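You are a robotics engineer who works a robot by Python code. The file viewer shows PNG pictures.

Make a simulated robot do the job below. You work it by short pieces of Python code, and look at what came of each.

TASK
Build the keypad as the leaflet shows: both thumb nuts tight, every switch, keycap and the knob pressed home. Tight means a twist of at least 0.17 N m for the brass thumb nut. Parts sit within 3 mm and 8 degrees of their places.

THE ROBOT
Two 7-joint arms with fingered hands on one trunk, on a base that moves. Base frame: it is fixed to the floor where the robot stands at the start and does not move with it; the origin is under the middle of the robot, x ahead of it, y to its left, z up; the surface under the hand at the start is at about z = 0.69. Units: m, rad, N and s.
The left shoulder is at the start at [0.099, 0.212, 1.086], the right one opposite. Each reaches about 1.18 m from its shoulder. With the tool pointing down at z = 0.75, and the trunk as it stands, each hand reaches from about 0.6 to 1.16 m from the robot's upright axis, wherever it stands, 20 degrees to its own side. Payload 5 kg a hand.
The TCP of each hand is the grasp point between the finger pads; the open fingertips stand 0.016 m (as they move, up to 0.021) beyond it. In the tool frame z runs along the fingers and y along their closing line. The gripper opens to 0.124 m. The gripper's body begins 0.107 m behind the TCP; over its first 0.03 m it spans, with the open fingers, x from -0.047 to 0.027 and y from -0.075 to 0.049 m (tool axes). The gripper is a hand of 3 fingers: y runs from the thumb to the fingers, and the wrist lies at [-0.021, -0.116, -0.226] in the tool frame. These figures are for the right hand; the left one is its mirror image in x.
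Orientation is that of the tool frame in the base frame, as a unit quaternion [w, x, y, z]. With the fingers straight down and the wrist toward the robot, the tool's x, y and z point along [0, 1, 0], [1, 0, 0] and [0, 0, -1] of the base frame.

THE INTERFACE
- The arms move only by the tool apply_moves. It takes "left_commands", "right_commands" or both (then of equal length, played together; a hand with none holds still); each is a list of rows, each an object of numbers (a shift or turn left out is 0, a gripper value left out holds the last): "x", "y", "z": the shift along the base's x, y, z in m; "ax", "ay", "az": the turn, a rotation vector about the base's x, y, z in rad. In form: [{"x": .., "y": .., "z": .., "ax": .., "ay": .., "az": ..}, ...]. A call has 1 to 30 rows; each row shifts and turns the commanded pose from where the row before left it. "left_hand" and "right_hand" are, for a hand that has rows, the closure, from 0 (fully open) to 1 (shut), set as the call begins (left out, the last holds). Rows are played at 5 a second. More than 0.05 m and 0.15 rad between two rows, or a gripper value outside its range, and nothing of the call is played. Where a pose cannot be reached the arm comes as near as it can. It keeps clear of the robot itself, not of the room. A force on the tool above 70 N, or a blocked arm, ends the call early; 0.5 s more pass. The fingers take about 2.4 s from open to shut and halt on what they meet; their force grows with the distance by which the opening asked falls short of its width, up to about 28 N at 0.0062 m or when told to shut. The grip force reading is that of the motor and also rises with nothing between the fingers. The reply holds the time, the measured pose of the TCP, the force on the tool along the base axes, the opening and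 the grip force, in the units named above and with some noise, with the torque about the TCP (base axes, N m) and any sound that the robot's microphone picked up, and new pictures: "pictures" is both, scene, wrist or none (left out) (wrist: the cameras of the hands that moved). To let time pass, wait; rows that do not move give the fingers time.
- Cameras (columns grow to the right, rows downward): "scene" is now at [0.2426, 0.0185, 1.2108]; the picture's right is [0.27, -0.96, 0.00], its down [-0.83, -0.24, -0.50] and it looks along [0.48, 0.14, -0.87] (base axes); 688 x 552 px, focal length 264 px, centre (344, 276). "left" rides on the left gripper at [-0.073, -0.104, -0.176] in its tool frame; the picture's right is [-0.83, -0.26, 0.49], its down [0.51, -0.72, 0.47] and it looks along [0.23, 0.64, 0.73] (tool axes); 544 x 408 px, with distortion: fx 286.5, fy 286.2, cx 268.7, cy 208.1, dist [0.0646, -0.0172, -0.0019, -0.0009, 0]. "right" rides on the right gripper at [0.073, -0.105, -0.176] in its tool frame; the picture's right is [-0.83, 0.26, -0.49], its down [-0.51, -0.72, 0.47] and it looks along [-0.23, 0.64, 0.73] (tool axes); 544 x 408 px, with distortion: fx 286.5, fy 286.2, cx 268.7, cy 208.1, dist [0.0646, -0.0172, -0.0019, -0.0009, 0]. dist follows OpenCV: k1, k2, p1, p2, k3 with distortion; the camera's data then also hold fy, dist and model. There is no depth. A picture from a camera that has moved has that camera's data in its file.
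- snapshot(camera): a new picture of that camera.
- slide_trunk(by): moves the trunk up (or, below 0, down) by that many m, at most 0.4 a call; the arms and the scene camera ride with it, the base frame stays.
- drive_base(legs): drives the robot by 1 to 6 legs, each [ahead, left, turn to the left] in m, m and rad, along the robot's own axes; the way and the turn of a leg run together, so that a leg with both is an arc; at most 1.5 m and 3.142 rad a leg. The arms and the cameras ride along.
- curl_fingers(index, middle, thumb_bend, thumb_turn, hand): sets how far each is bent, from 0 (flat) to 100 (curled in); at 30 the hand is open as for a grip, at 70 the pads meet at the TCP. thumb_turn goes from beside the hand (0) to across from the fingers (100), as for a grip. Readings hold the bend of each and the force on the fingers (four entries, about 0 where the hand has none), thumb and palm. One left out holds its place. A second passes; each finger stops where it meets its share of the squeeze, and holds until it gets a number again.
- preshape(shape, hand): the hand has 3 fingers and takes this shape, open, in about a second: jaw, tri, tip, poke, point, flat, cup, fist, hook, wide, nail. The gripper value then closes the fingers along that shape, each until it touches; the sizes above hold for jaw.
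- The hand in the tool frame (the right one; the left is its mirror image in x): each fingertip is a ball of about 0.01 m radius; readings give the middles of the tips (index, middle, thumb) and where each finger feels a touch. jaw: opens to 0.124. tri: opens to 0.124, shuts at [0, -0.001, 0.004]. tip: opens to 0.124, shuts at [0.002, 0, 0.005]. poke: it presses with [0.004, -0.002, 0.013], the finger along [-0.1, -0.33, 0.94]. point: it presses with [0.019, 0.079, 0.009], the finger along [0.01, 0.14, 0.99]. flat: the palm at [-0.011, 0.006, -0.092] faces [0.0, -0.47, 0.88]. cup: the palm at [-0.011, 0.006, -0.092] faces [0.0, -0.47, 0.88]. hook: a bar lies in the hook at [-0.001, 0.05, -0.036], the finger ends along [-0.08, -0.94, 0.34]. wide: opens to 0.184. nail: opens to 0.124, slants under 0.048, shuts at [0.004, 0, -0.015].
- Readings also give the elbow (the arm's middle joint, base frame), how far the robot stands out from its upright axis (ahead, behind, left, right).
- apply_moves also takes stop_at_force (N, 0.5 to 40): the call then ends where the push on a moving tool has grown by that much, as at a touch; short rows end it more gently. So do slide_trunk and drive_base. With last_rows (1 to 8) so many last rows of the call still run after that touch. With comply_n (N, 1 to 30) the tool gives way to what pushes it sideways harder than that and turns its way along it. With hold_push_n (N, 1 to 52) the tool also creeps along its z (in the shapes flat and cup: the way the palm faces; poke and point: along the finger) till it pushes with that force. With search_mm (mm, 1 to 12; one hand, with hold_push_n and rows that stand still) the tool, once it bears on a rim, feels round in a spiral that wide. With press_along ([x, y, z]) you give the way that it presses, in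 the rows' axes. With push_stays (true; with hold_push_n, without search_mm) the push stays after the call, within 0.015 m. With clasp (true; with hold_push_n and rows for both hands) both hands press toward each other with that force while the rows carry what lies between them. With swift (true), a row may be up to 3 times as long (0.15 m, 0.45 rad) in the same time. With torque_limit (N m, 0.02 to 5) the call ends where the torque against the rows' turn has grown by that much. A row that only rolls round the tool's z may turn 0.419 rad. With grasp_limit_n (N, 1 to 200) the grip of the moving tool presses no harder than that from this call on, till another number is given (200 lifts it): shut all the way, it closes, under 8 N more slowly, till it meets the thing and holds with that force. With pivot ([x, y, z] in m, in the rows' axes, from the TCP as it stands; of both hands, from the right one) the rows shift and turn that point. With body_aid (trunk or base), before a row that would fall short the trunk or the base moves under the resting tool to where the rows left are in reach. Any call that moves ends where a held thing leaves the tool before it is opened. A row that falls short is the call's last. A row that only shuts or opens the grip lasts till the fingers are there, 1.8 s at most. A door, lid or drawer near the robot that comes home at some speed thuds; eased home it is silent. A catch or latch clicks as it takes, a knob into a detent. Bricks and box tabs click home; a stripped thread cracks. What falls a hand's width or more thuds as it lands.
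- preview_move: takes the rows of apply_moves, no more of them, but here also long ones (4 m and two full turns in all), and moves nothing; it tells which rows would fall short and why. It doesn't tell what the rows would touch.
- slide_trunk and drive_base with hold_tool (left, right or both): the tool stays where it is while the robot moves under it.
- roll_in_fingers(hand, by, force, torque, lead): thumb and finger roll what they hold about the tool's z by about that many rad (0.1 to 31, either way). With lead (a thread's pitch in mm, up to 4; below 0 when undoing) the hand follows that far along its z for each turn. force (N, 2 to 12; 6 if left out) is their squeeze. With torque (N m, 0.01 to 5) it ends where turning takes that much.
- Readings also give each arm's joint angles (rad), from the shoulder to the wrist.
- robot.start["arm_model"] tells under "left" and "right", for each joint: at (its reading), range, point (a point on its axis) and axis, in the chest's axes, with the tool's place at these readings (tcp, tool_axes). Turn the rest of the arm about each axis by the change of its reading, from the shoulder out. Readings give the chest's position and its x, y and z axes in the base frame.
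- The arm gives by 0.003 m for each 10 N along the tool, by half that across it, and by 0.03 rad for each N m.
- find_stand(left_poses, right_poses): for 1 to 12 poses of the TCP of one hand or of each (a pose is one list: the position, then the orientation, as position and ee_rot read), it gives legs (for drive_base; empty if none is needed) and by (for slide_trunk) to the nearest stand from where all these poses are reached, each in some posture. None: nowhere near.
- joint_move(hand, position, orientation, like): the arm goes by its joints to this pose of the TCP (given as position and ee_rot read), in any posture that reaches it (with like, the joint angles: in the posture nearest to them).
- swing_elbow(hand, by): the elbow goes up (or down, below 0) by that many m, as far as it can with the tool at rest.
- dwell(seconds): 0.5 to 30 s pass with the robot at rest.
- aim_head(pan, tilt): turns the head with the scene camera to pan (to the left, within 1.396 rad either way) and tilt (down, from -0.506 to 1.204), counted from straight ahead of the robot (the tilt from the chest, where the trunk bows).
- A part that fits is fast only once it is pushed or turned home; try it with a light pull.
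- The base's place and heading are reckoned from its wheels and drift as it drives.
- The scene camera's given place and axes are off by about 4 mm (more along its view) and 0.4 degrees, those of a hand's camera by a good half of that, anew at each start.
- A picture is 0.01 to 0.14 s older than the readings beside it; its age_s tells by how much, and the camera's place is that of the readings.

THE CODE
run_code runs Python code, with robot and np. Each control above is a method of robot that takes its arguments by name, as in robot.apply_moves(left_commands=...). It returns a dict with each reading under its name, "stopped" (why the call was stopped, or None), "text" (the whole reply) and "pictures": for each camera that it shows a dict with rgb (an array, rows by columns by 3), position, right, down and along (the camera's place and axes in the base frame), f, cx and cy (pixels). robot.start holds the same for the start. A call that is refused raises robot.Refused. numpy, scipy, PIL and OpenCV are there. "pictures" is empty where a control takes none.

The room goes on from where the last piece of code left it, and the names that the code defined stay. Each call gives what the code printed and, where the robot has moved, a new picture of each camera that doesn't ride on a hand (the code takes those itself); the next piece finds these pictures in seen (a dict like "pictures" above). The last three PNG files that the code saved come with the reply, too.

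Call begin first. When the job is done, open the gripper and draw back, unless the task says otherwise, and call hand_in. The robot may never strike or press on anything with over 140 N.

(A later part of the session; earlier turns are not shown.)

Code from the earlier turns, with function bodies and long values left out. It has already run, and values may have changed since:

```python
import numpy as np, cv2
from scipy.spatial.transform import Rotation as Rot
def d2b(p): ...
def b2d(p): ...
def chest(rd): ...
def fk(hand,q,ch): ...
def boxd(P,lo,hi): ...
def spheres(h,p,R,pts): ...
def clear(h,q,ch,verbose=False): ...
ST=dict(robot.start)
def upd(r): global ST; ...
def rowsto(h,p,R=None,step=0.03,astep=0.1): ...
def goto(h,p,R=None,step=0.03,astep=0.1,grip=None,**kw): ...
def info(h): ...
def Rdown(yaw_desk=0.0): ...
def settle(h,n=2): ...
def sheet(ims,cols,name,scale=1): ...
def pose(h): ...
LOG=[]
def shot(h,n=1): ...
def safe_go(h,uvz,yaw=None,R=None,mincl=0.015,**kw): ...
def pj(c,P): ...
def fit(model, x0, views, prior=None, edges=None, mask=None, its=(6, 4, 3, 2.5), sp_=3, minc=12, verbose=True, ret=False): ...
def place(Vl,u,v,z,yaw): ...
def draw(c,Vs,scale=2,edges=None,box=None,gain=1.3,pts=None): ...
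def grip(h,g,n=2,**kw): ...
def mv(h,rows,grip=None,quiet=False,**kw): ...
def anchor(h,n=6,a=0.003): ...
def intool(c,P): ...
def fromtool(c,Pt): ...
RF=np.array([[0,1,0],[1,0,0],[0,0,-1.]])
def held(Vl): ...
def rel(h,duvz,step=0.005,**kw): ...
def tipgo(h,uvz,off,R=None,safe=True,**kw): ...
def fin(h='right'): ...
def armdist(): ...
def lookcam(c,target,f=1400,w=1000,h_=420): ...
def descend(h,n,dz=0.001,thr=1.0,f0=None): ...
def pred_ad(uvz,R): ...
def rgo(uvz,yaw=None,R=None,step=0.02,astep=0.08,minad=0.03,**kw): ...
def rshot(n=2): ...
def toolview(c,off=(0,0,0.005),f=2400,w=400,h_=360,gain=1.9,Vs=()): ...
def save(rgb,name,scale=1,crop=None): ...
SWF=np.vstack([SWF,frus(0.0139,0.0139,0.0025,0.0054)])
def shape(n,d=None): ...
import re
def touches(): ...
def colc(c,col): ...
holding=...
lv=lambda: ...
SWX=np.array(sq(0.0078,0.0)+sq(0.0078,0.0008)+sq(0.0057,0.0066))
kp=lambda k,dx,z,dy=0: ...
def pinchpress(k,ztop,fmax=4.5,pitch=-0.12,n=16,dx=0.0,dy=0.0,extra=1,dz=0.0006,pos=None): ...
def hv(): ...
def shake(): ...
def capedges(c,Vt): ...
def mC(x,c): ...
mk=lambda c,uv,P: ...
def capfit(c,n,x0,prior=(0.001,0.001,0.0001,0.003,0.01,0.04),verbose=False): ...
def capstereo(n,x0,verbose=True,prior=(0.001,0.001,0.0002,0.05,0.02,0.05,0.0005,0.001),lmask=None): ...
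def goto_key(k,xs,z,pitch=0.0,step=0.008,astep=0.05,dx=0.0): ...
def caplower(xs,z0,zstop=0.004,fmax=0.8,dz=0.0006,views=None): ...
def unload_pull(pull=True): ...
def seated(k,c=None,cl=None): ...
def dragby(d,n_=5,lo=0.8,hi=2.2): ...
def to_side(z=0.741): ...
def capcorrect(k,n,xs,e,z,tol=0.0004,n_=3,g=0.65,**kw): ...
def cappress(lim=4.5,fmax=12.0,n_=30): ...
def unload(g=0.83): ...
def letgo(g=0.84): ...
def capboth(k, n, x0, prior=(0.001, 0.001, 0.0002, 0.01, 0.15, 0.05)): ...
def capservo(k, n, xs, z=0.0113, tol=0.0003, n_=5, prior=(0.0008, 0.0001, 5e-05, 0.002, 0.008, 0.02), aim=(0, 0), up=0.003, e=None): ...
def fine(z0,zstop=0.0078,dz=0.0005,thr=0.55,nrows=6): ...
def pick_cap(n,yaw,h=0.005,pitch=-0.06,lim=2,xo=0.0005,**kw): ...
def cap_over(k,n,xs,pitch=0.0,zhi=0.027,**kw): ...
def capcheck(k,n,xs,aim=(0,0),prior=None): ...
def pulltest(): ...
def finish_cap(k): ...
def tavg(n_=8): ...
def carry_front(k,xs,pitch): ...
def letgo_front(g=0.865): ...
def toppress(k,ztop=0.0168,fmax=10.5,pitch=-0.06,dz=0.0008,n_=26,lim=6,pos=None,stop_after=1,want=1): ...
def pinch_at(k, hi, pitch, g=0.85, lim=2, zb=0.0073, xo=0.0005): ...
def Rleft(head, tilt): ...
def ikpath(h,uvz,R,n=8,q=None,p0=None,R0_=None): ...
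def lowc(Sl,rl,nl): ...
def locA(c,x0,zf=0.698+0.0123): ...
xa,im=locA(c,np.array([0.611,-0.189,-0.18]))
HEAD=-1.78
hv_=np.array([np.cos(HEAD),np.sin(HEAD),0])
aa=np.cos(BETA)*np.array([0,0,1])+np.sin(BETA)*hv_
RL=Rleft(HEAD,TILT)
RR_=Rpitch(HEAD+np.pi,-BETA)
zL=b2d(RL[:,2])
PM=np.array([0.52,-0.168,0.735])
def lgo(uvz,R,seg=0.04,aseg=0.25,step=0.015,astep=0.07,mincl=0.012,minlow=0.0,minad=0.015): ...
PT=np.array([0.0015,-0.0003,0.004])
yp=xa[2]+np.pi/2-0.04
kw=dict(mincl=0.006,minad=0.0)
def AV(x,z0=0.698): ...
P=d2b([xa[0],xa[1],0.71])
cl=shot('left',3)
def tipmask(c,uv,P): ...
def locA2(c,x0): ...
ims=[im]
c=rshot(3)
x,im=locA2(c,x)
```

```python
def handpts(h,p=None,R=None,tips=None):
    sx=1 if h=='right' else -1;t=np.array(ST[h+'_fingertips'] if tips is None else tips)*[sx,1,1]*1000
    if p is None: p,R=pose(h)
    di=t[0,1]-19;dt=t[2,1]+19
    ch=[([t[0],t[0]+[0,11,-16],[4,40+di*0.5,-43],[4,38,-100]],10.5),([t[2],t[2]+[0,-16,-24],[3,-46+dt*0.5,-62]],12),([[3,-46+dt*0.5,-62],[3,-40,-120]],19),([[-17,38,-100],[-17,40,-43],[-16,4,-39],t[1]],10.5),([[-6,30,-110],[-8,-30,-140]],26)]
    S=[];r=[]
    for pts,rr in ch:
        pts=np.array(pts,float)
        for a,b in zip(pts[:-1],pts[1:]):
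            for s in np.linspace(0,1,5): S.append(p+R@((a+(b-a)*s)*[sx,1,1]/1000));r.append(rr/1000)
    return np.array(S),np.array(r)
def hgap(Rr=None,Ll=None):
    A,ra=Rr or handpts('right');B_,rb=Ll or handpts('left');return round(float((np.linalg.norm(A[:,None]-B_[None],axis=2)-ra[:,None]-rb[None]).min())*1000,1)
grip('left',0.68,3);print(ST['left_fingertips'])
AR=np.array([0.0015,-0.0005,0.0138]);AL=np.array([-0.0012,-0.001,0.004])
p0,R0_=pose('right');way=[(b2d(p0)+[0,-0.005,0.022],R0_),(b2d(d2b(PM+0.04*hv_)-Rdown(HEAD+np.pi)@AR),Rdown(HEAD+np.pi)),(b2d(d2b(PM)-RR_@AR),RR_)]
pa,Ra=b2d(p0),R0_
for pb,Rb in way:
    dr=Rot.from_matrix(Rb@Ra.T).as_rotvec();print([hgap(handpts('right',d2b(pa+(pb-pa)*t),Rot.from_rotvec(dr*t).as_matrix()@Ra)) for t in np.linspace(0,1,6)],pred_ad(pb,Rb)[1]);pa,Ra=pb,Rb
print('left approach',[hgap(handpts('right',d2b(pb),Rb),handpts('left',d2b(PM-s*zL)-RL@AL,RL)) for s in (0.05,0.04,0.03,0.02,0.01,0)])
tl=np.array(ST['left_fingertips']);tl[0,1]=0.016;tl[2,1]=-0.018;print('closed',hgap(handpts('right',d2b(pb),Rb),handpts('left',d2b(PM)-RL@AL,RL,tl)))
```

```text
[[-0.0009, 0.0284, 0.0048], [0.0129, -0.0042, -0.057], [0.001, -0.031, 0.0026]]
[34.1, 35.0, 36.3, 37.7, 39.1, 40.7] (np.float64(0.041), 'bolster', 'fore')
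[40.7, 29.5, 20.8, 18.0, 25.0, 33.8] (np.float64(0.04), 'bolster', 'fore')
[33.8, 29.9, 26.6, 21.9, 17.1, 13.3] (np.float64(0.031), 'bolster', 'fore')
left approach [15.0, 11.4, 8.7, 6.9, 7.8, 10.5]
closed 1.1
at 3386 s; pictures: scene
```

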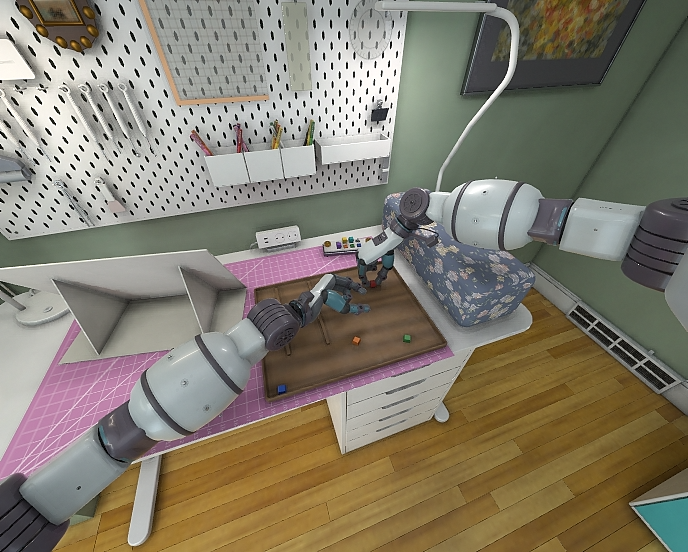

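```python
for pb,Rb in way:
    safe_go('right',pb,R=Rb,step=0.006,astep=0.03,mincl=0.008);holding(1.5)
anchor('right',4,0.002);settle('right',2);tavg(4)
def lmove(pt,step=0.004,R=None,**kw):
    R=RL if R is None else R;p=d2b(pt)-R@AL
    pv=robot.preview_move(left_commands=rowsto('left',p,R,step,0.03))['text']
    if not pv.startswith('every'): raise RuntimeError(pv[:400])
    r=goto('left',p,R,step,0.03,**kw);settle('left',3);print('left',b2d(pose('left')[0]+pose('left')[1]@AL).round(4),ST['left_finger forces'],ST['left_mean force'],'gap',hgap());return r
def both_views(g=1.7):
    c=rshot(3);cl=shot('left',3);cl['tips']=np.array(ST['left_fingertips']);pr,Rr=pose('right');pl,Rl=pose('left')
    TL=np.array([pl+Rl@t for t in cl['tips'][[0,2]]]);TR=np.array([pr+Rr@t for t in c['tips'][[0,2]]]);P=pr+Rr@AR
    def ass(off): return [pr+(V_@RF.T+AR+off)@Rr.T for V_ in (shape('k_red')+[0,0,0.0058],SWX+[0,0,-0.0015],SWF[:8]+[0,0,-0.0065])]
    out=[]
    for cam,off,pts in ((c,np.array([0,-0.0018,0]),np.r_[TL,TR]+Rr@[0,-0.0018,0]),(cl,np.zeros(3),np.r_[TL,TR])):
        v=lookcam(cam,P,1900,900,700);im=draw(v,ass(off),1,gain=g,pts=pts)
        for q in pts:
            uv=pj(v,q[None])[0];cv2.circle(im,(int(uv[0]),int(uv[1])),int(1900*0.0098/np.linalg.norm(q-v['position'])),(255,255,0),1,cv2.LINE_AA)
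        out.append(im)
    return out
lmove(PM-0.028*zL)
sheet(both_views(),2,'a.png')
```

```text
touch [[1.9, 8.2, 8.0], [1.3, -9.0, 6.0]] width 17.2 mid -0.45 gap 0.0097 t 3396.5
left [ 0.5253 -0.1433  0.7472] [0.0, 0.0, 0.0, 0.0, 0.1, 0.1] [-0.1, -0.46, -0.05] gap 8.5
at 3399 s; pictures: scene, a.png
```

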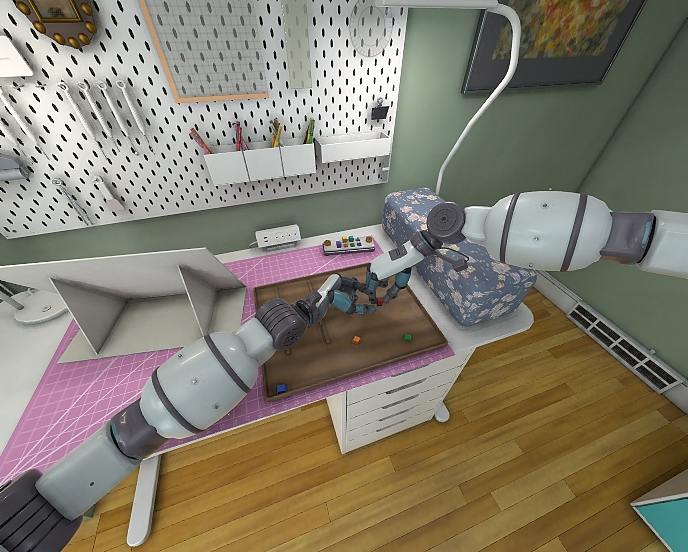

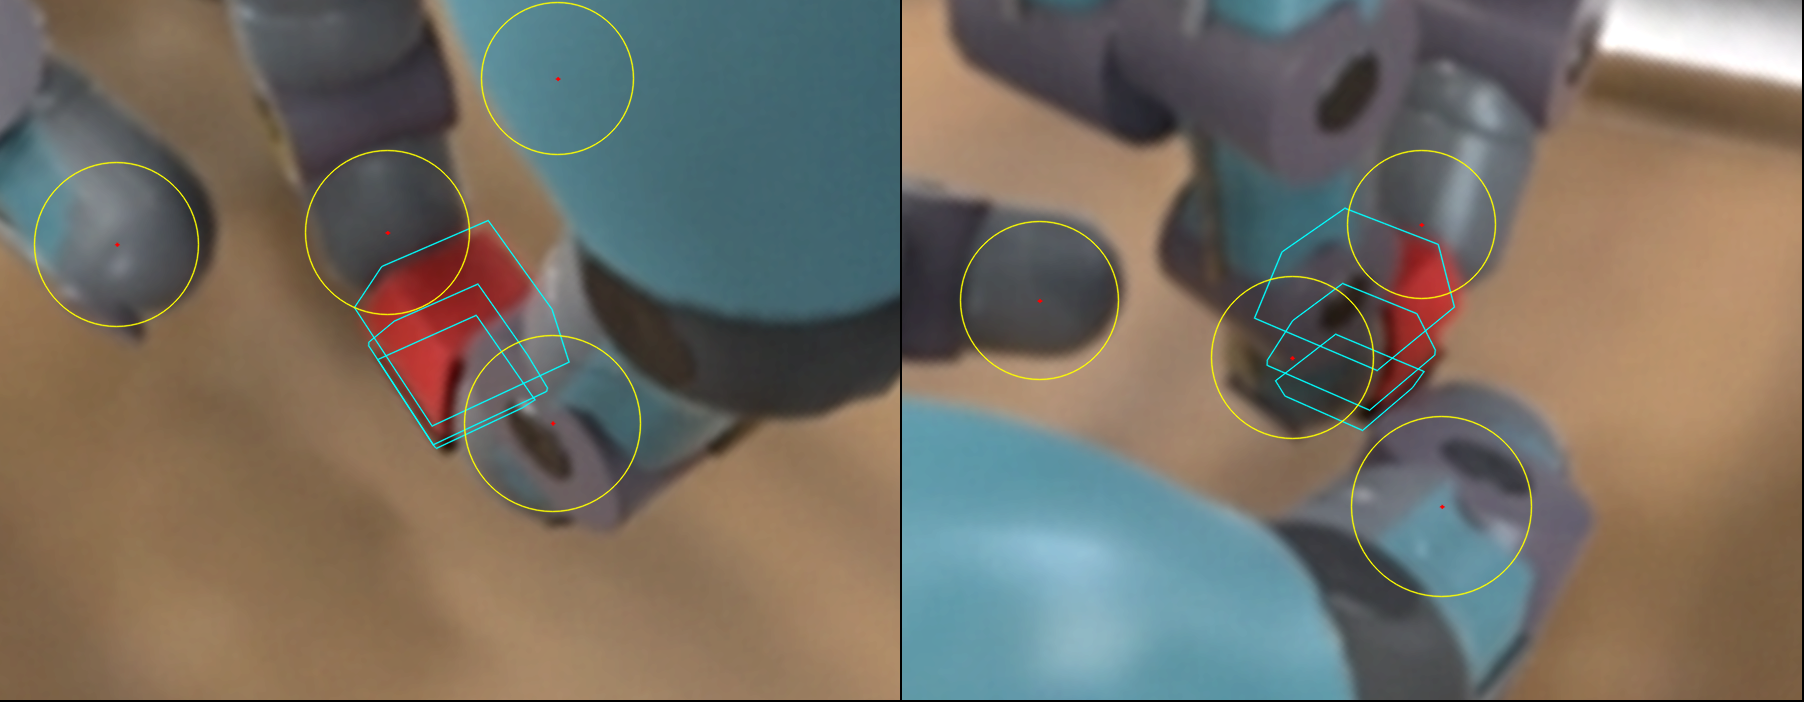

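```python
fin();c=rshot(4)
xc0=np.array([0.0015,-0.0023,0.0093,0,0,0.0])
xc=fit(held(shape('k_red')),xc0,[colc(c,'red')],prior=[0.001,0.0003,0.002,0.05,0.1,0.08],edges=capedges,mask=tipmask,its=(3,2,1.5),sp_=1.0,minc=12);print((xc*1000).round(1))
im=draw(lookcam(c,fromtool(c,(0.002,-0.002,0.006)),2800,500,450),[held(shape('k_red'))(xc,c)],1,gain=1.7,edges=lambda c_,V_:capedges(c,V_))
AR=xc[:3]+[0,0.0018,0]+Rot.from_rotvec(xc[3:6]*[0.5,0.5,0]).apply([0,0,0.0058]);print(AR)
pr,Rr=pose('right');TG=b2d(pr+Rr@AR);print(TG)
lmove(TG-0.014*zL);lmove(TG,step=0.002)
sheet(both_views(),2,'a.png');save(im,'b.png')
```

```text
gap 0.0097 ff [4.2, 0.1, 0.0, 0.0, 4.3, 0.1] tips [[2.6, 15.2, 6.2], [0.2, -17.9, 3.5]] z 0.7481 F [-0.2, 1.0, 0.3] grip 5.3 t 3398.5
fit n 59 med|e| 0.11 inl 0.98 [ 0.0011 -0.0024  0.0094  0.0185  0.0291 -0.0245]
[  1.1  -2.4   9.4  18.5  29.1 -24.5]
[ 0.0012 -0.0006  0.0152]
[ 0.5204 -0.1683  0.7334]
left [ 0.5231 -0.1561  0.7395] [0.0, 0.0, 0.1, 0.0, 0.0, 0.1] [-0.23, -0.01, 0.15] gap 6.7
left [ 0.5204 -0.1683  0.7334] [0.0, 0.0, 0.1, 0.1, 0.1, 0.1] [0.19, 0.04, -0.32] gap 10.9
at 3403 s; pictures: scene, a.png, b.png
```

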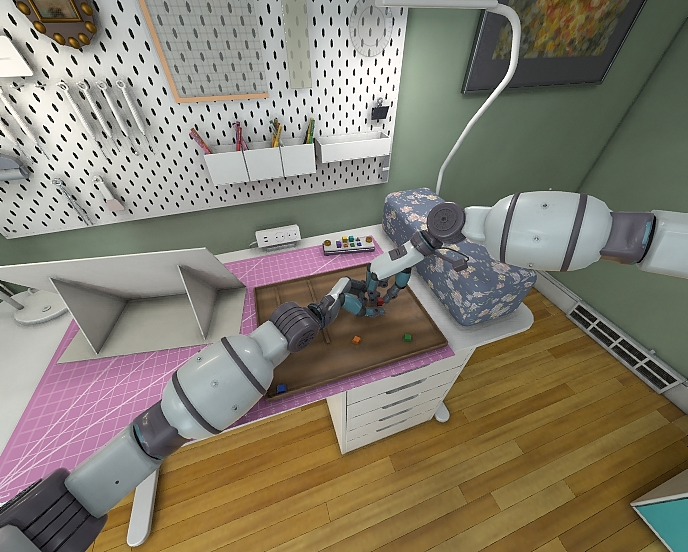

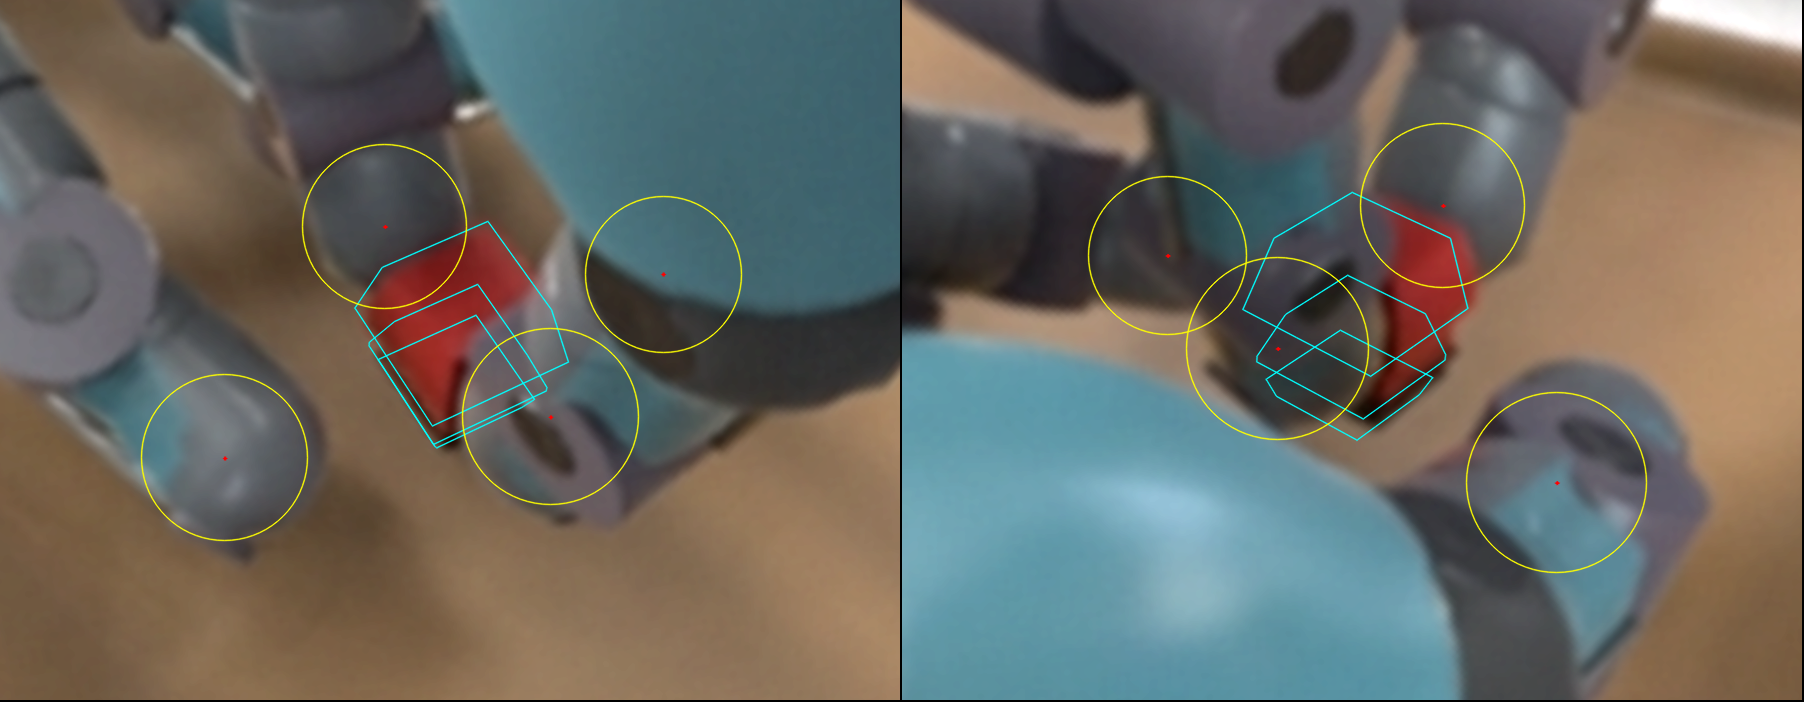

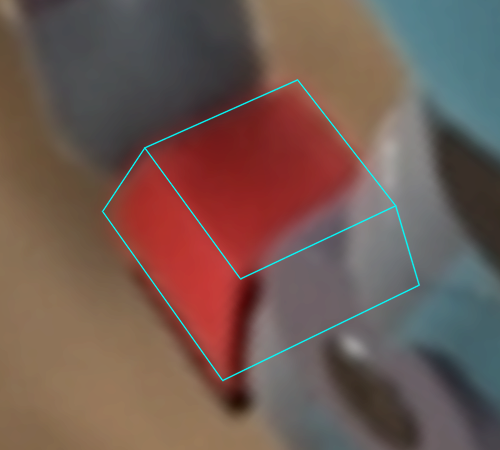

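```python
def ltouch():
    l=[l for l in LOG[-1][3].split('\n') if l.startswith('left_touch')]
    return [None]*3 if not l else eval(re.sub(r'-(?=\s*[,\]])','None',l[0].split(':',1)[1]))
def lavg(n_=6):
    Ts=[]
    for i in range(n_):
        settle('left',1);t=ltouch()
        if t[0] and t[2]: Ts.append([t[0],t[2]])
    if not Ts: print('no two touches',ltouch(),ST['left_finger forces']);return None
    m=np.mean(Ts,0)*1000;pl,Rl=pose('left');pr,Rr=pose('right');mr=np.array([Rr.T@(pl+Rl@q/1000-pr) for q in m])*1000
    print('left touch',m.round(1).tolist(),'width %.1f'%(m[0,1]-m[1,1]),'in right frame',mr.round(1).tolist(),'tips',(np.array(ST['left_fingertips'])[[0,2]]*1000).round(1).tolist(),ST['left_finger forces']);return m
grip('left',0.82,4);print(ST['left_finger forces'],ST['left_fingertips'])
grip('left',1.0,10,grasp_limit_n=3);grip('left',1.0,4);print('FL',b2d(np.array(ST['left_mean force'])).round(1),'FR',b2d(np.array(ST['right_mean force'])).round(1))
lavg();tavg(4)
sheet(both_views(),2,'a.png')
```

```text
[0.1, 0.1, 0.1, 0.1, 0.1, 0.1] [[-0.002, 0.0212, 0.0044], [0.0129, -0.0049, -0.0565], [-0.0003, -0.0221, 0.0043]]
FL [-1.6  1.   0.2] FR [ 2.  -1.1  0.3]
left touch [[-3.1, 8.1, 4.9], [-3.0, -8.8, 3.2]] width 16.9 in right frame [[-8.0, -2.0, 13.8], [8.9, -0.4, 13.3]] tips [[-3.0, 15.4, 4.9], [0.0, -17.0, 3.9]] [2.8, 0.0, 0.1, 0.0, 4.7, 0.1]
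touch [[1.8, 8.2, 6.9], [0.8, -8.8, 6.0]] width 17.0 mid -0.30 gap 0.0131 t 3411.7
at 3412 s; pictures: scene, a.png
```

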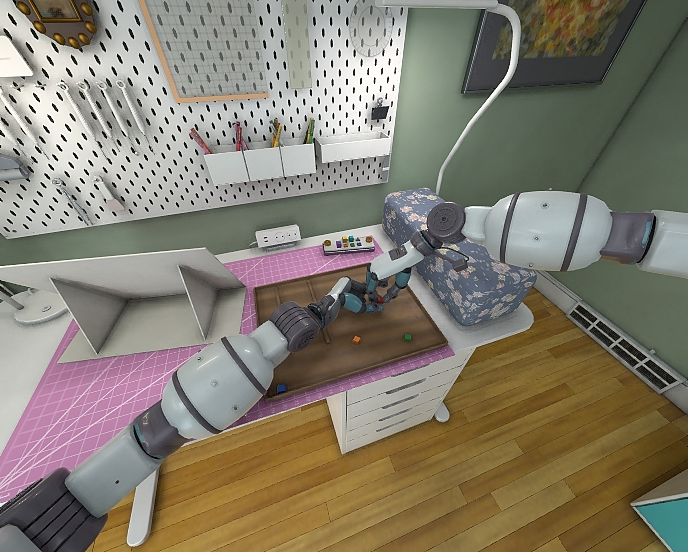

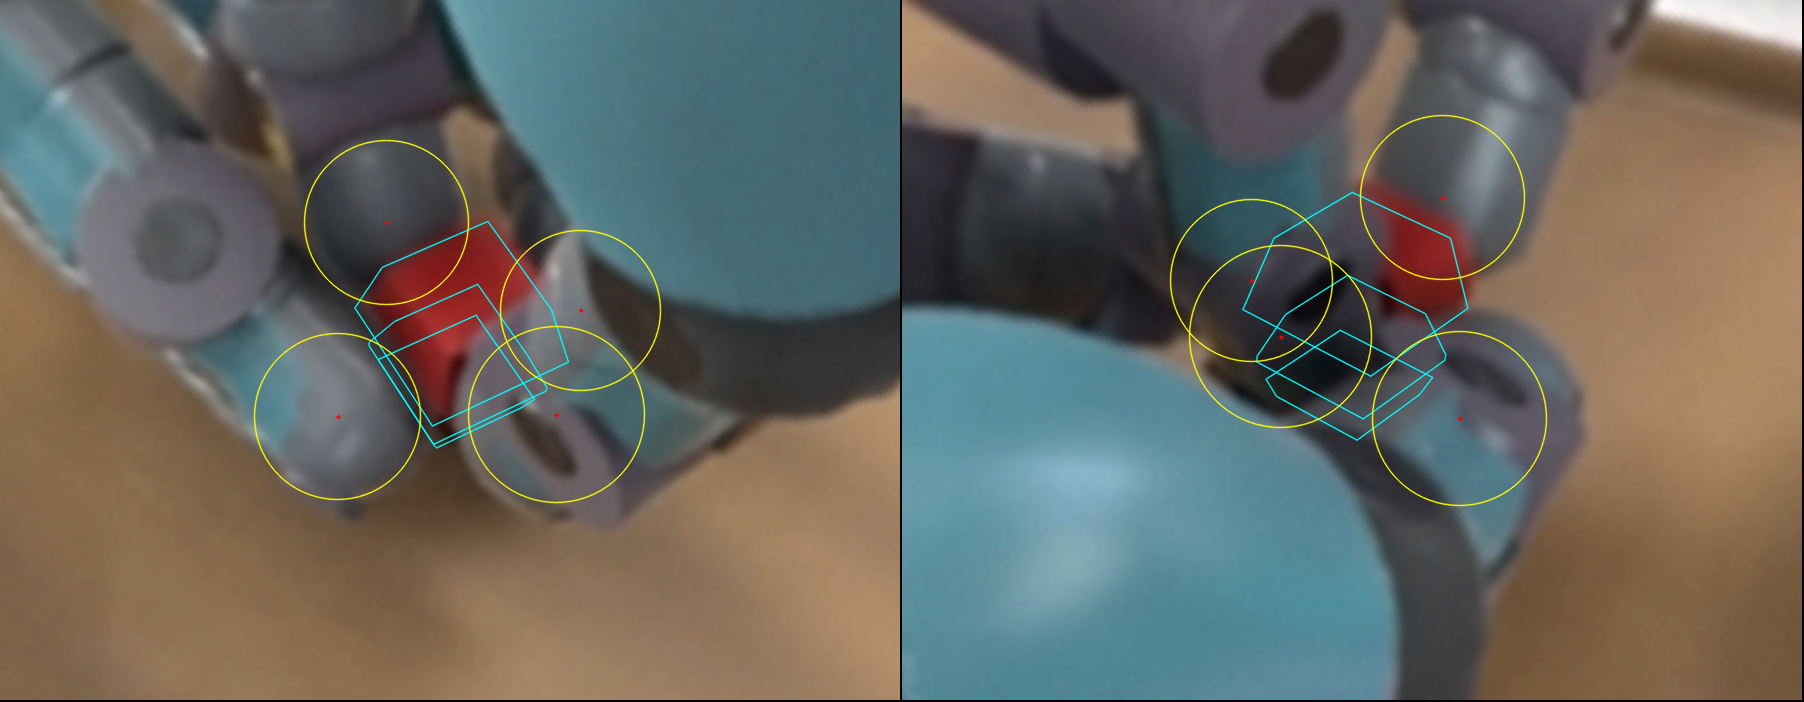

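```python
def FF(): return b2d(np.array(ST['left_mean force'])),b2d(np.array(ST['right_mean force']))
def status(tag=''):
    fl,fr=FF();tl,tr=ltouch(),touches();f=lambda t:[None if q is None else (np.array(q)*1000).round(0).tolist() for q in (t[0],t[2])]
    print(tag,'FL',fl.round(1),'FR',fr.round(1),'ffL',np.array(ST['left_finger forces'])[[0,4]],'ffR',np.array(ST['right_finger forces'])[[0,4]],'tL',f(tl),'tR',f(tr))
    return fl,fr
def balance(n_=2):
    for i in range(n_):
        fl,fr=FF();f=(fl-fr)/2;f=f-(f@aa)*aa
        if np.linalg.norm(f)<0.9: break
        rel('left',np.clip(f*0.0003,-0.001,0.001),0.002);settle('left',3);status('bal')
settle('left',3);balance()
grip('right',1.0,5,grasp_limit_n=12);status('R12')
grip('left',1.0,5,grasp_limit_n=12);status('L12');balance()
c=rshot(2);sheet([toolview(c,(0.002,-0.002,0.006),2200,450,400,1.7)],1,'a.png')
```

```text
bal FL [-1.5  0.7  0. ] FR [ 1.5 -0.6  0.4] ffL [3.  4.4] ffR [4.  4.6] tL [[-2.0, 7.0, 4.0], [-2.0, -9.0, 3.0]] tR [[2.0, 8.0, 7.0], [1.0, -9.0, 6.0]]
bal FL [-0.6  0.2  0.2] FR [ 0.5 -0.4  0.6] ffL [3.6 4. ] ffR [4.1 4.5] tL [[-4.0, 8.0, 5.0], [-2.0, -8.0, 3.0]] tR [[2.0, 8.0, 7.0], [2.0, -8.0, 7.0]]
R12 FL [-0.4 -0.   0.1] FR [ 0.6 -0.3  0.3] ffL [3.4 4. ] ffR [10.2 10.5] tL [[-5.0, 8.0, 5.0], [-3.0, -9.0, 3.0]] tR [[2.0, 8.0, 7.0], [0.0, -10.0, 6.0]]
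L12 FL [-0.5 -0.1 -0.1] FR [ 0.9 -0.3  0.7] ffL [5.  5.6] ffR [10.3 10.6] tL [[-4.0, 8.0, 5.0], [-2.0, -8.0, 3.0]] tR [[2.0, 8.0, 7.0], [1.0, -10.0, 6.0]]
at 3417 s; pictures: scene, a.png
```

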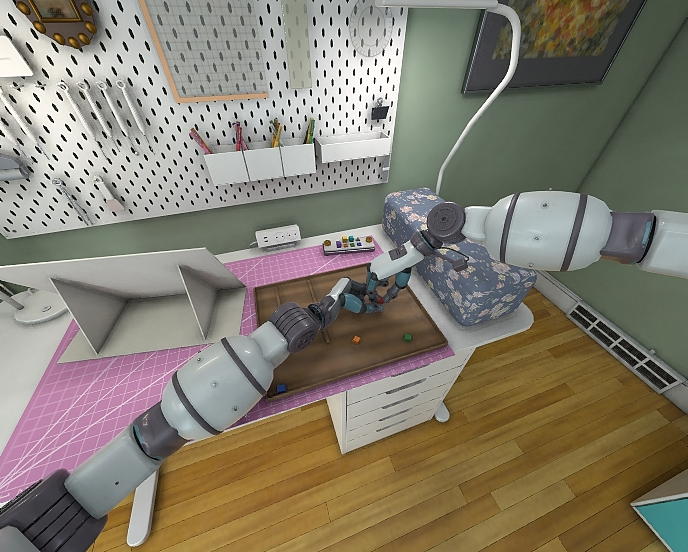

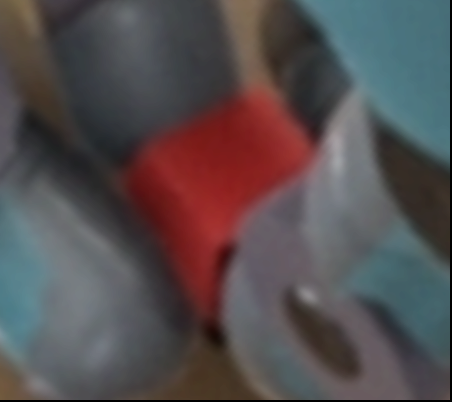

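```python
grip('left',1.0,6);status('wait');print(ST['left_grasp_force'],ST['left_finger_gap'],ST['left_bend'],ST['left_fingertips'])
grip('left',1.0,8,grasp_limit_n=20);status('L20');print(ST['left_grasp_force'],ST['left_finger_gap'],ST['left_bend'],ST['left_fingertips'])
grip('right',1.0,5,grasp_limit_n=18);status('R18');print(ST['right_grasp_force'],ST['right_finger_gap'],ST['right_bend'],ST['right_fingertips'])
c=rshot(2);sheet([toolview(c,(0.002,-0.002,0.006),2200,450,400,1.7)],1,'a.png')
```

```text
wait FL [-1.  0.  0.] FR [ 0.8 -0.3  0.8] ffL [5.1 5.6] ffR [10.3 10.6] tL [[-4.0, 7.0, 5.0], [-2.0, -8.0, 3.0]] tR [[2.0, 8.0, 7.0], [2.0, -10.0, 6.0]]
5.8 0.0094 [65.0, 100.0, 68.0, 100.0] [[-0.003, 0.0154, 0.0049], [0.0128, -0.003, -0.069], [0.0001, -0.0161, 0.0033]]
L20 FL [-1.3  0.1  0. ] FR [1.2 0.  0.8] ffL [8.6 9.4] ffR [10.3 10.3] tL [[-3.0, 8.0, 5.0], [-1.0, -8.0, 3.0]] tR [[2.0, 8.0, 8.0], [2.0, -10.0, 7.0]]
9.0 0.0084 [65.0, 100.0, 68.0, 100.0] [[-0.003, 0.0154, 0.0049], [0.0125, -0.0032, -0.0708], [0.0004, -0.0149, 0.004]]
R18 FL [-0.7  0.2  0. ] FR [ 0.9 -0.2  1. ] ffL [8.7 9.4] ffR [15.  15.1] tL [[-3.0, 9.0, 5.0], [-2.0, -8.0, 3.0]] tR [[2.0, 9.0, 7.0], [2.0, -8.0, 5.0]]
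18.6 0.0127 [66.0, 100.0, 66.0, 100.0] [[0.0028, 0.0144, 0.0048], [-0.0119, -0.0029, -0.0705], [0.0006, -0.0177, 0.0028]]
at 3421 s; pictures: scene, a.png
```

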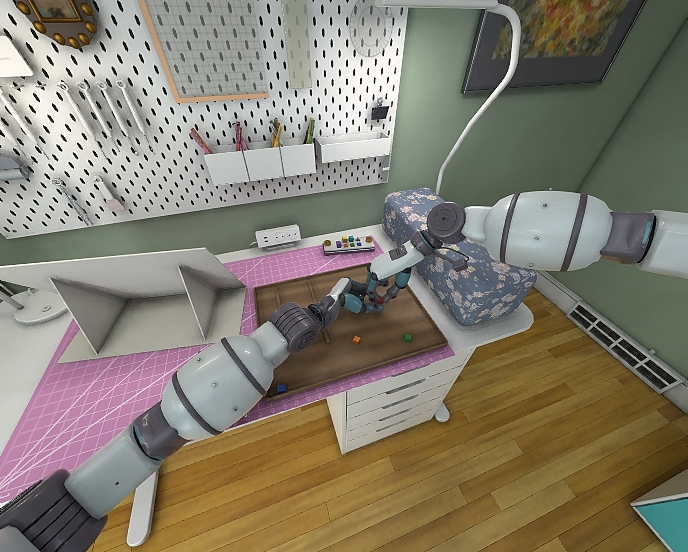

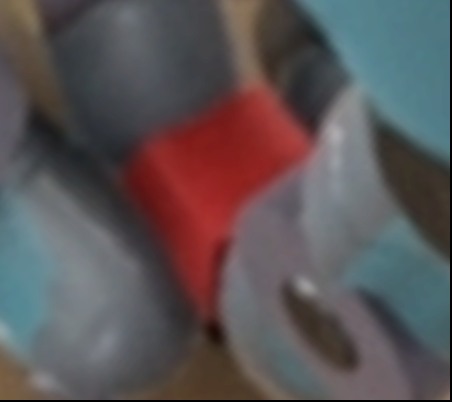

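```python
grip('left',1.0,4,grasp_limit_n=26);status('L26')
def pull(n_,d=0.0012,fmax=14):
    for i in range(n_):
        fl,fr=FF();f=(fr-fl)/2;lat=f-(f@aa)*aa;w=d2b(aa*d+(np.clip(lat*0.0002,-0.0004,0.0004) if np.linalg.norm(lat)>1 else 0))
        r=mv('right',[dict(x=float(w[0]),y=float(w[1]),z=float(w[2]))]+[dict(z=0)]*3);T0=-(f@aa);fl,fr=status('%d'%i);T=(fl-fr)@aa/2
        if r['stopped'] or 'heard' in r['text'] or T>fmax or (T<T0-2.5): return T,r
    return T,r
T,r=pull(14,fmax=10);print(T)
if 'heard' in r['text']:
    grip('left',1.0,1,grasp_limit_n=5);grip('right',1.0,2,grasp_limit_n=5);status('after')
sheet(both_views(),2,'a.png')
```

```text
L26 FL [-1.2  0.4  0. ] FR [ 1.  -0.4  1.3] ffL [10.7 12. ] ffR [15.2 15.2] tL [[-3.0, 9.0, 5.0], [-2.0, -8.0, 3.0]] tR [[2.0, 8.0, 7.0], [1.0, -9.0, 5.0]]
0 FL [-0.9  0.1  0.4] FR [ 0.8 -0.5  0.8] ffL [10.8 11.7] ffR [15.1 15. ] tL [[-3.0, 9.0, 5.0], [-2.0, -8.0, 3.0]] tR [[2.0, 8.0, 8.0], [1.0, -10.0, 4.0]]
1 FL [-0.7 -0.1  0.1] FR [ 0.8 -0.  -0.4] ffL [10.6 11.6] ffR [14.5 14.5] tL [[-3.0, 9.0, 5.0], [-2.0, -8.0, 3.0]] tR [[2.0, 8.0, 7.0], [1.0, -9.0, 5.0]]
2 FL [-0.7  0.4  1.6] FR [ 1.1 -0.5 -1.5] ffL [10.7 11.1] ffR [13.9 14.2] tL [[-2.0, 8.0, 5.0], [-1.0, -7.0, 3.0]] tR [[2.0, 8.0, 6.0], [1.0, -9.0, 5.0]]
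  SOUND ['heard: pop']
3 FL [0.  0.1 0.1] FR [-0.1  0.1 -0. ] ffL [11.1 11. ] ffR [14.8 14.8] tL [[0.0, 8.0, 6.0], [2.0, -6.0, 4.0]] tR [[2.0, 8.0, 7.0], [0.0, -9.0, 4.0]]
0.034839003826722885
after FL [0.3 0.  0.1] FR [ 0.2 -0.1  0. ] ffL [2.9 2.9] ffR [5.8 5.9] tL [[-0.0, 8.0, 6.0], [2.0, -6.0, 5.0]] tR [[1.0, 8.0, 7.0], [0.0, -8.0, 6.0]]
at 3427 s; pictures: scene, a.png
```

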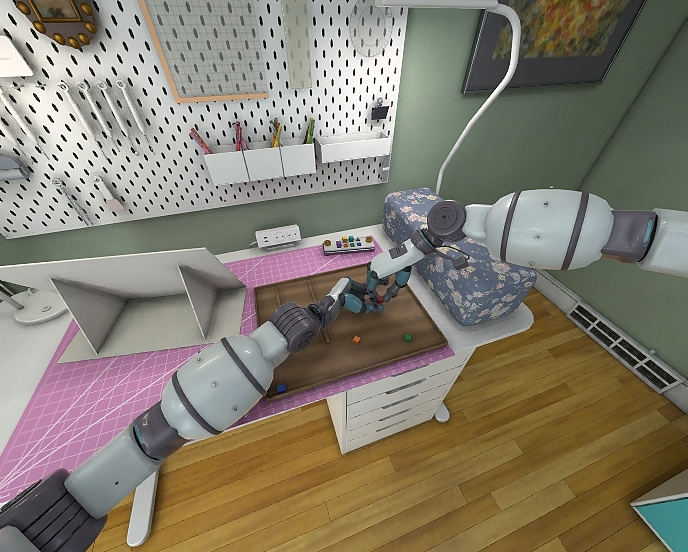

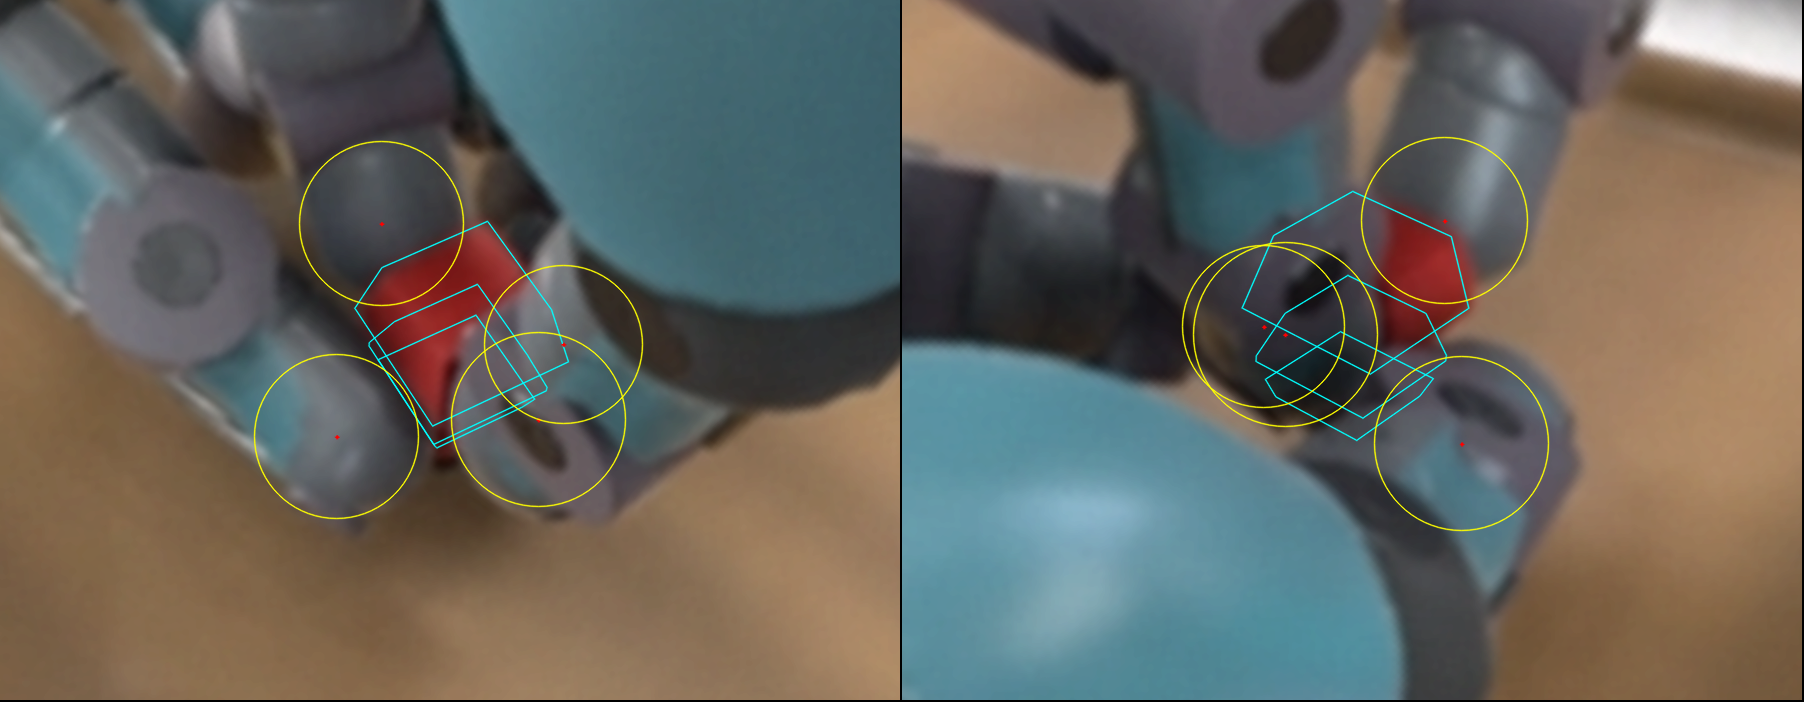

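```python
w=d2b(aa*0.002);mv('right',[dict(x=float(w[0]),y=float(w[1]),z=float(w[2]))]*8+[dict(z=0)]*2);status('up')
p=b2d(pose('right')[0]);safe_go('right',p+0.035*hv_+[0,0,0.002],R=RR_,step=0.006,mincl=0.005);status('away');holding(1.0)
ims=both_views()
for tilt in (0.45,0.52,0.6):
    ql,el,S_,cl_,pl=ikpath('left',b2d(d2b([TG[0],TG[1],0.7095])-Rleft(HEAD,tilt)@AL),Rleft(HEAD,tilt));Sd=b2d(S_[0]);d=boxd(Sd,[0.335,-0.62,0],[1,1.2,0.709])-S_[1]
    p_,R_,_=fk('left',ql,chest(ST));H_,r_=handpts('left',p_,R_)
    print(tilt,dict(zip([a+str(i) for i,a in enumerate(S_[2])],d.round(3).tolist())),'fingers over floor',((H_[:,2]-r_).min()-0.698).round(4))
sheet(ims,2,'a.png')
```

```text
up FL [-0.1  0.1  0.3] FR [0.1 0.2 0.3] ffL [2.9 2.9] ffR [4.1 4.5] tL [[-0.0, 9.0, 6.0], [1.0, -7.0, 5.0]] tR [[2.0, 8.0, 7.0], [1.0, -10.0, 7.0]]
away FL [-0.1  0.1  0.3] FR [0.1 0.2 0.3] ffL [3.  2.9] ffR [4.3 4.5] tL [[-0.0, 7.0, 6.0], [1.0, -6.0, 5.0]] tR [[3.0, 8.0, 8.0], [1.0, -9.0, 6.0]]
0.45 {'upper0': 0.276, 'upper1': 0.163, 'upper2': 0.051, 'fore3': 0.027, 'fore4': 0.003, 'fore5': -0.005, 'fore6': 0.017, 'fore7': 0.01, 'hand8': 0.007, 'hand9': 0.003, 'hand10': 0.001, 'fing11': -0.016, 'thumb12': -0.003, 'tip13': -0.022, 'cam14': 0.117} fingers over floor -0.001
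0.52 {'upper0': 0.276, 'upper1': 0.161, 'upper2': 0.048, 'fore3': 0.029, 'fore4': 0.01, 'fore5': 0.005, 'fore6': 0.03, 'fore7': 0.025, 'hand8': 0.018, 'hand9': 0.012, 'hand10': 0.007, 'fing11': -0.013, 'thumb12': 0.001, 'tip13': -0.021, 'cam14': 0.127} fingers over floor -0.001
0.6 {'upper0': 0.275, 'upper1': 0.16, 'upper2': 0.045, 'fore3': 0.032, 'fore4': 0.02, 'fore5': 0.017, 'fore6': 0.044, 'fore7': 0.041, 'hand8': 0.03, 'hand9': 0.021, 'hand10': 0.013, 'fing11': -0.01, 'thumb12': 0.006, 'tip13': -0.02, 'cam14': 0.136} fingers over floor -0.001
at 3431 s; pictures: scene, a.png
```

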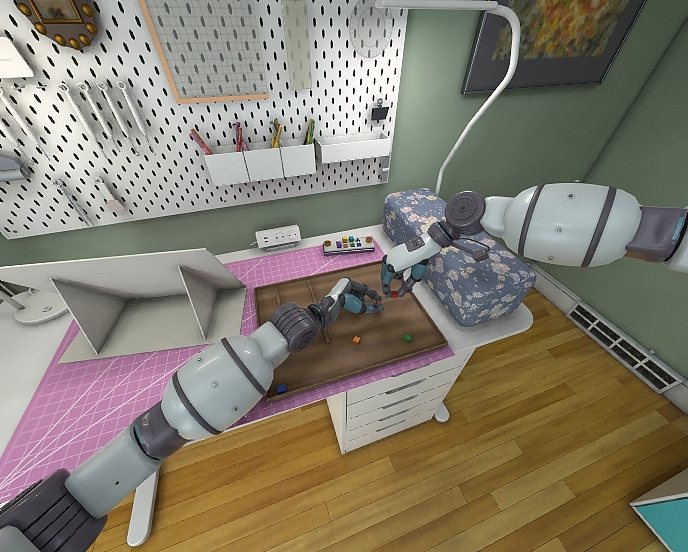

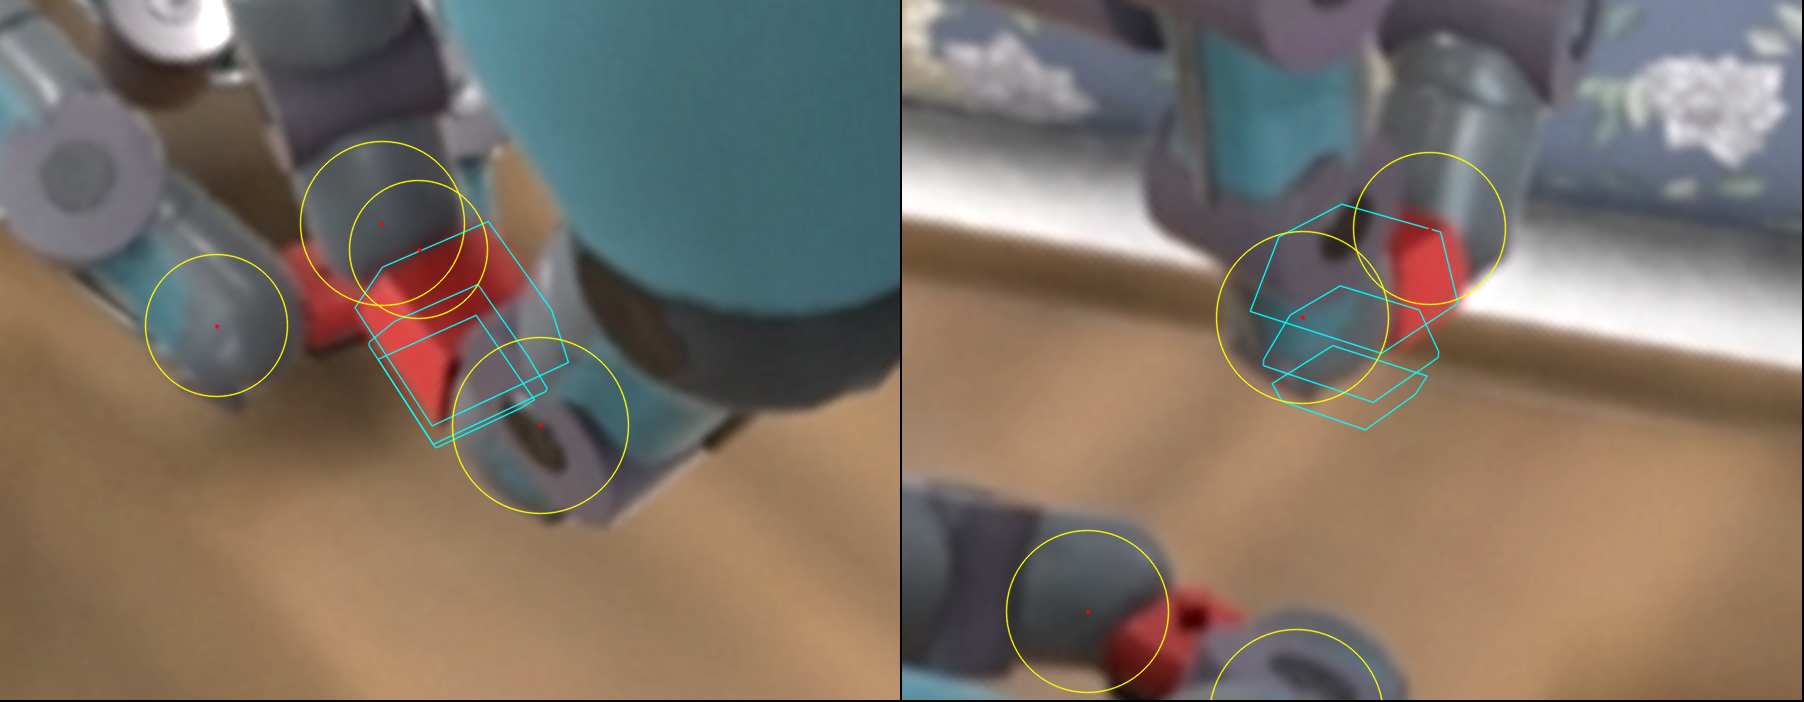

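```python
RL2=Rleft(HEAD,0.54)
lmove([TG[0],TG[1],0.718],step=0.004,R=RL2);q=np.array(ST['left_joint angles']);S_=spheres('left',*fk('left',q,chest(ST)));print((boxd(b2d(S_[0]),[0.335,-0.62,0],[1,1.2,0.709])-S_[1])[3:11].round(3))
for i in range(14):
    r=mv('left',[dict(z=-0.0008)]+[dict(z=0)]*3);F=b2d(np.array(ST['left_mean force']));print('%.4f'%(pose('left')[0]+pose('left')[1]@AL)[2],F.round(1),np.array(ST['left_finger forces'])[[0,1,4]],ltouch())
    if F[2]>0.7 or r['stopped']: break
mv('left',[dict(z=0.0007)]+[dict(z=0)]*2)
cl0=shot('left',2)
grip('left',0.78,6);settle('left',2);cl=shot('left',2)
P=fromtool(cl,AL);sheet([draw(lookcam(q_,P,2200,450,400),[],1,gain=1.7) for q_ in (cl0,cl)]+[draw(lookcam(rshot(2),P,2200,450,400),[],1,gain=1.7)],3,'a.png')
```

```text
left [ 0.5205 -0.1683  0.7179] [3.2, 0.1, 0.0, 0.1, 3.3, 0.1] [-0.09, 0.04, 0.02] gap 33.6
[0.031 0.016 0.013 0.04  0.037 0.028 0.021 0.015]
0.7172 [-0.   0.1 -0.2] [3.2 0.  3.2] [[-0.0007, 0.0067, 0.0064], None, [0.0007, -0.0082, 0.004]]
0.7164 [-0.   0.2  0.2] [3.2 0.  3.2] [[0.0004, 0.0078, 0.0058], None, [0.0007, -0.0068, 0.004]]
0.7156 [-0.  -0.4 -0.3] [3.1 0.  3.2] [[-0.0002, 0.0079, 0.006], None, [0.001, -0.0072, 0.0044]]
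0.7147 [0.3 0.  0.2] [3.3 0.1 3.2] [[-0.0001, 0.0074, 0.0063], None, [0.0011, -0.0071, 0.0047]]
0.7140 [-0.  -0.   0.4] [3.2 0.  3.3] [[-0.0004, 0.008, 0.0057], None, [0.0007, -0.0067, 0.0041]]
0.7132 [ 0.  -0.3 -0.4] [3.3 0.  3.2] [[0.0, 0.0077, 0.0058], None, [0.001, -0.0072, 0.0036]]
0.7124 [-0.4  0.   0.2] [3.2 0.  3.2] [[-0.0004, 0.0082, 0.0063], None, [0.0009, -0.007, 0.0033]]
0.7116 [ 0.2  0.2 -0.1] [3.2 0.  3.2] [[0.0001, 0.0078, 0.0064], None, [0.0012, -0.007, 0.0041]]
0.7108 [ 0.2 -0.5 -0.2] [3.1 0.  3.2] [[0.0002, 0.0075, 0.0065], None, [0.0012, -0.0071, 0.0038]]
0.7100 [-0.1  0.1  1.3] [3.5 0.1 4.1] [[0.0001, 0.0077, 0.0062], None, [0.003, -0.0091, 0.0075]]
at 3446 s; pictures: scene, a.png
```

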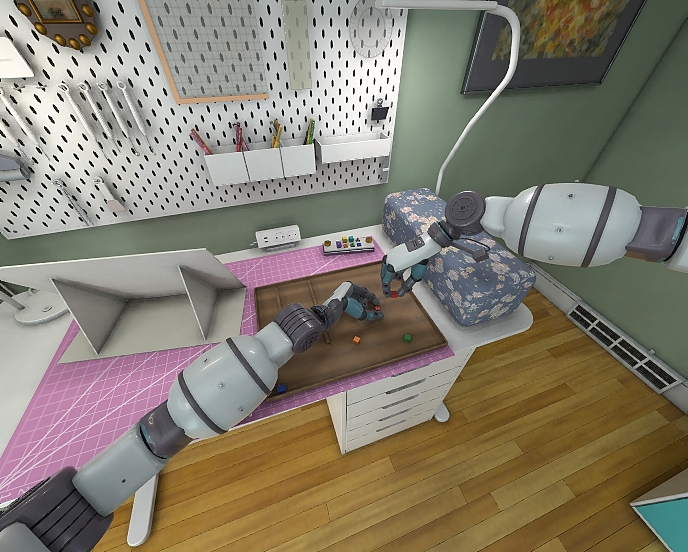

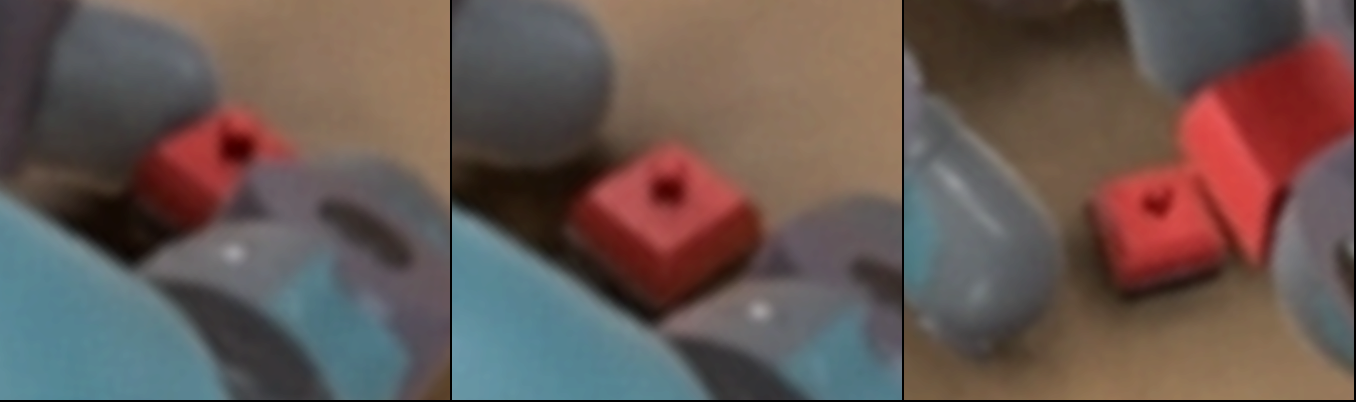

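```python
cl=shot('left',2);cr=rshot(2)
sheet([cl['rgb'].astype(np.uint8) if hasattr(cl['rgb'],'astype') else cl['rgb'],cr['rgb'].astype(np.uint8)],2,'a.png')
print(b2d(pose('left')[0]),b2d(pose('right')[0]),ST['left_finger forces'],ST['right_finger forces'],hgap())
```

```text
[ 0.5223 -0.1645  0.7117] [ 0.5139 -0.2065  0.7707] [0.1, 0.0, 0.0, 0.1, 0.8, 0.1] [4.4, 0.0, 0.0, 0.1, 4.3, 0.0] 42.6
at 3446 s; pictures: a.png
```

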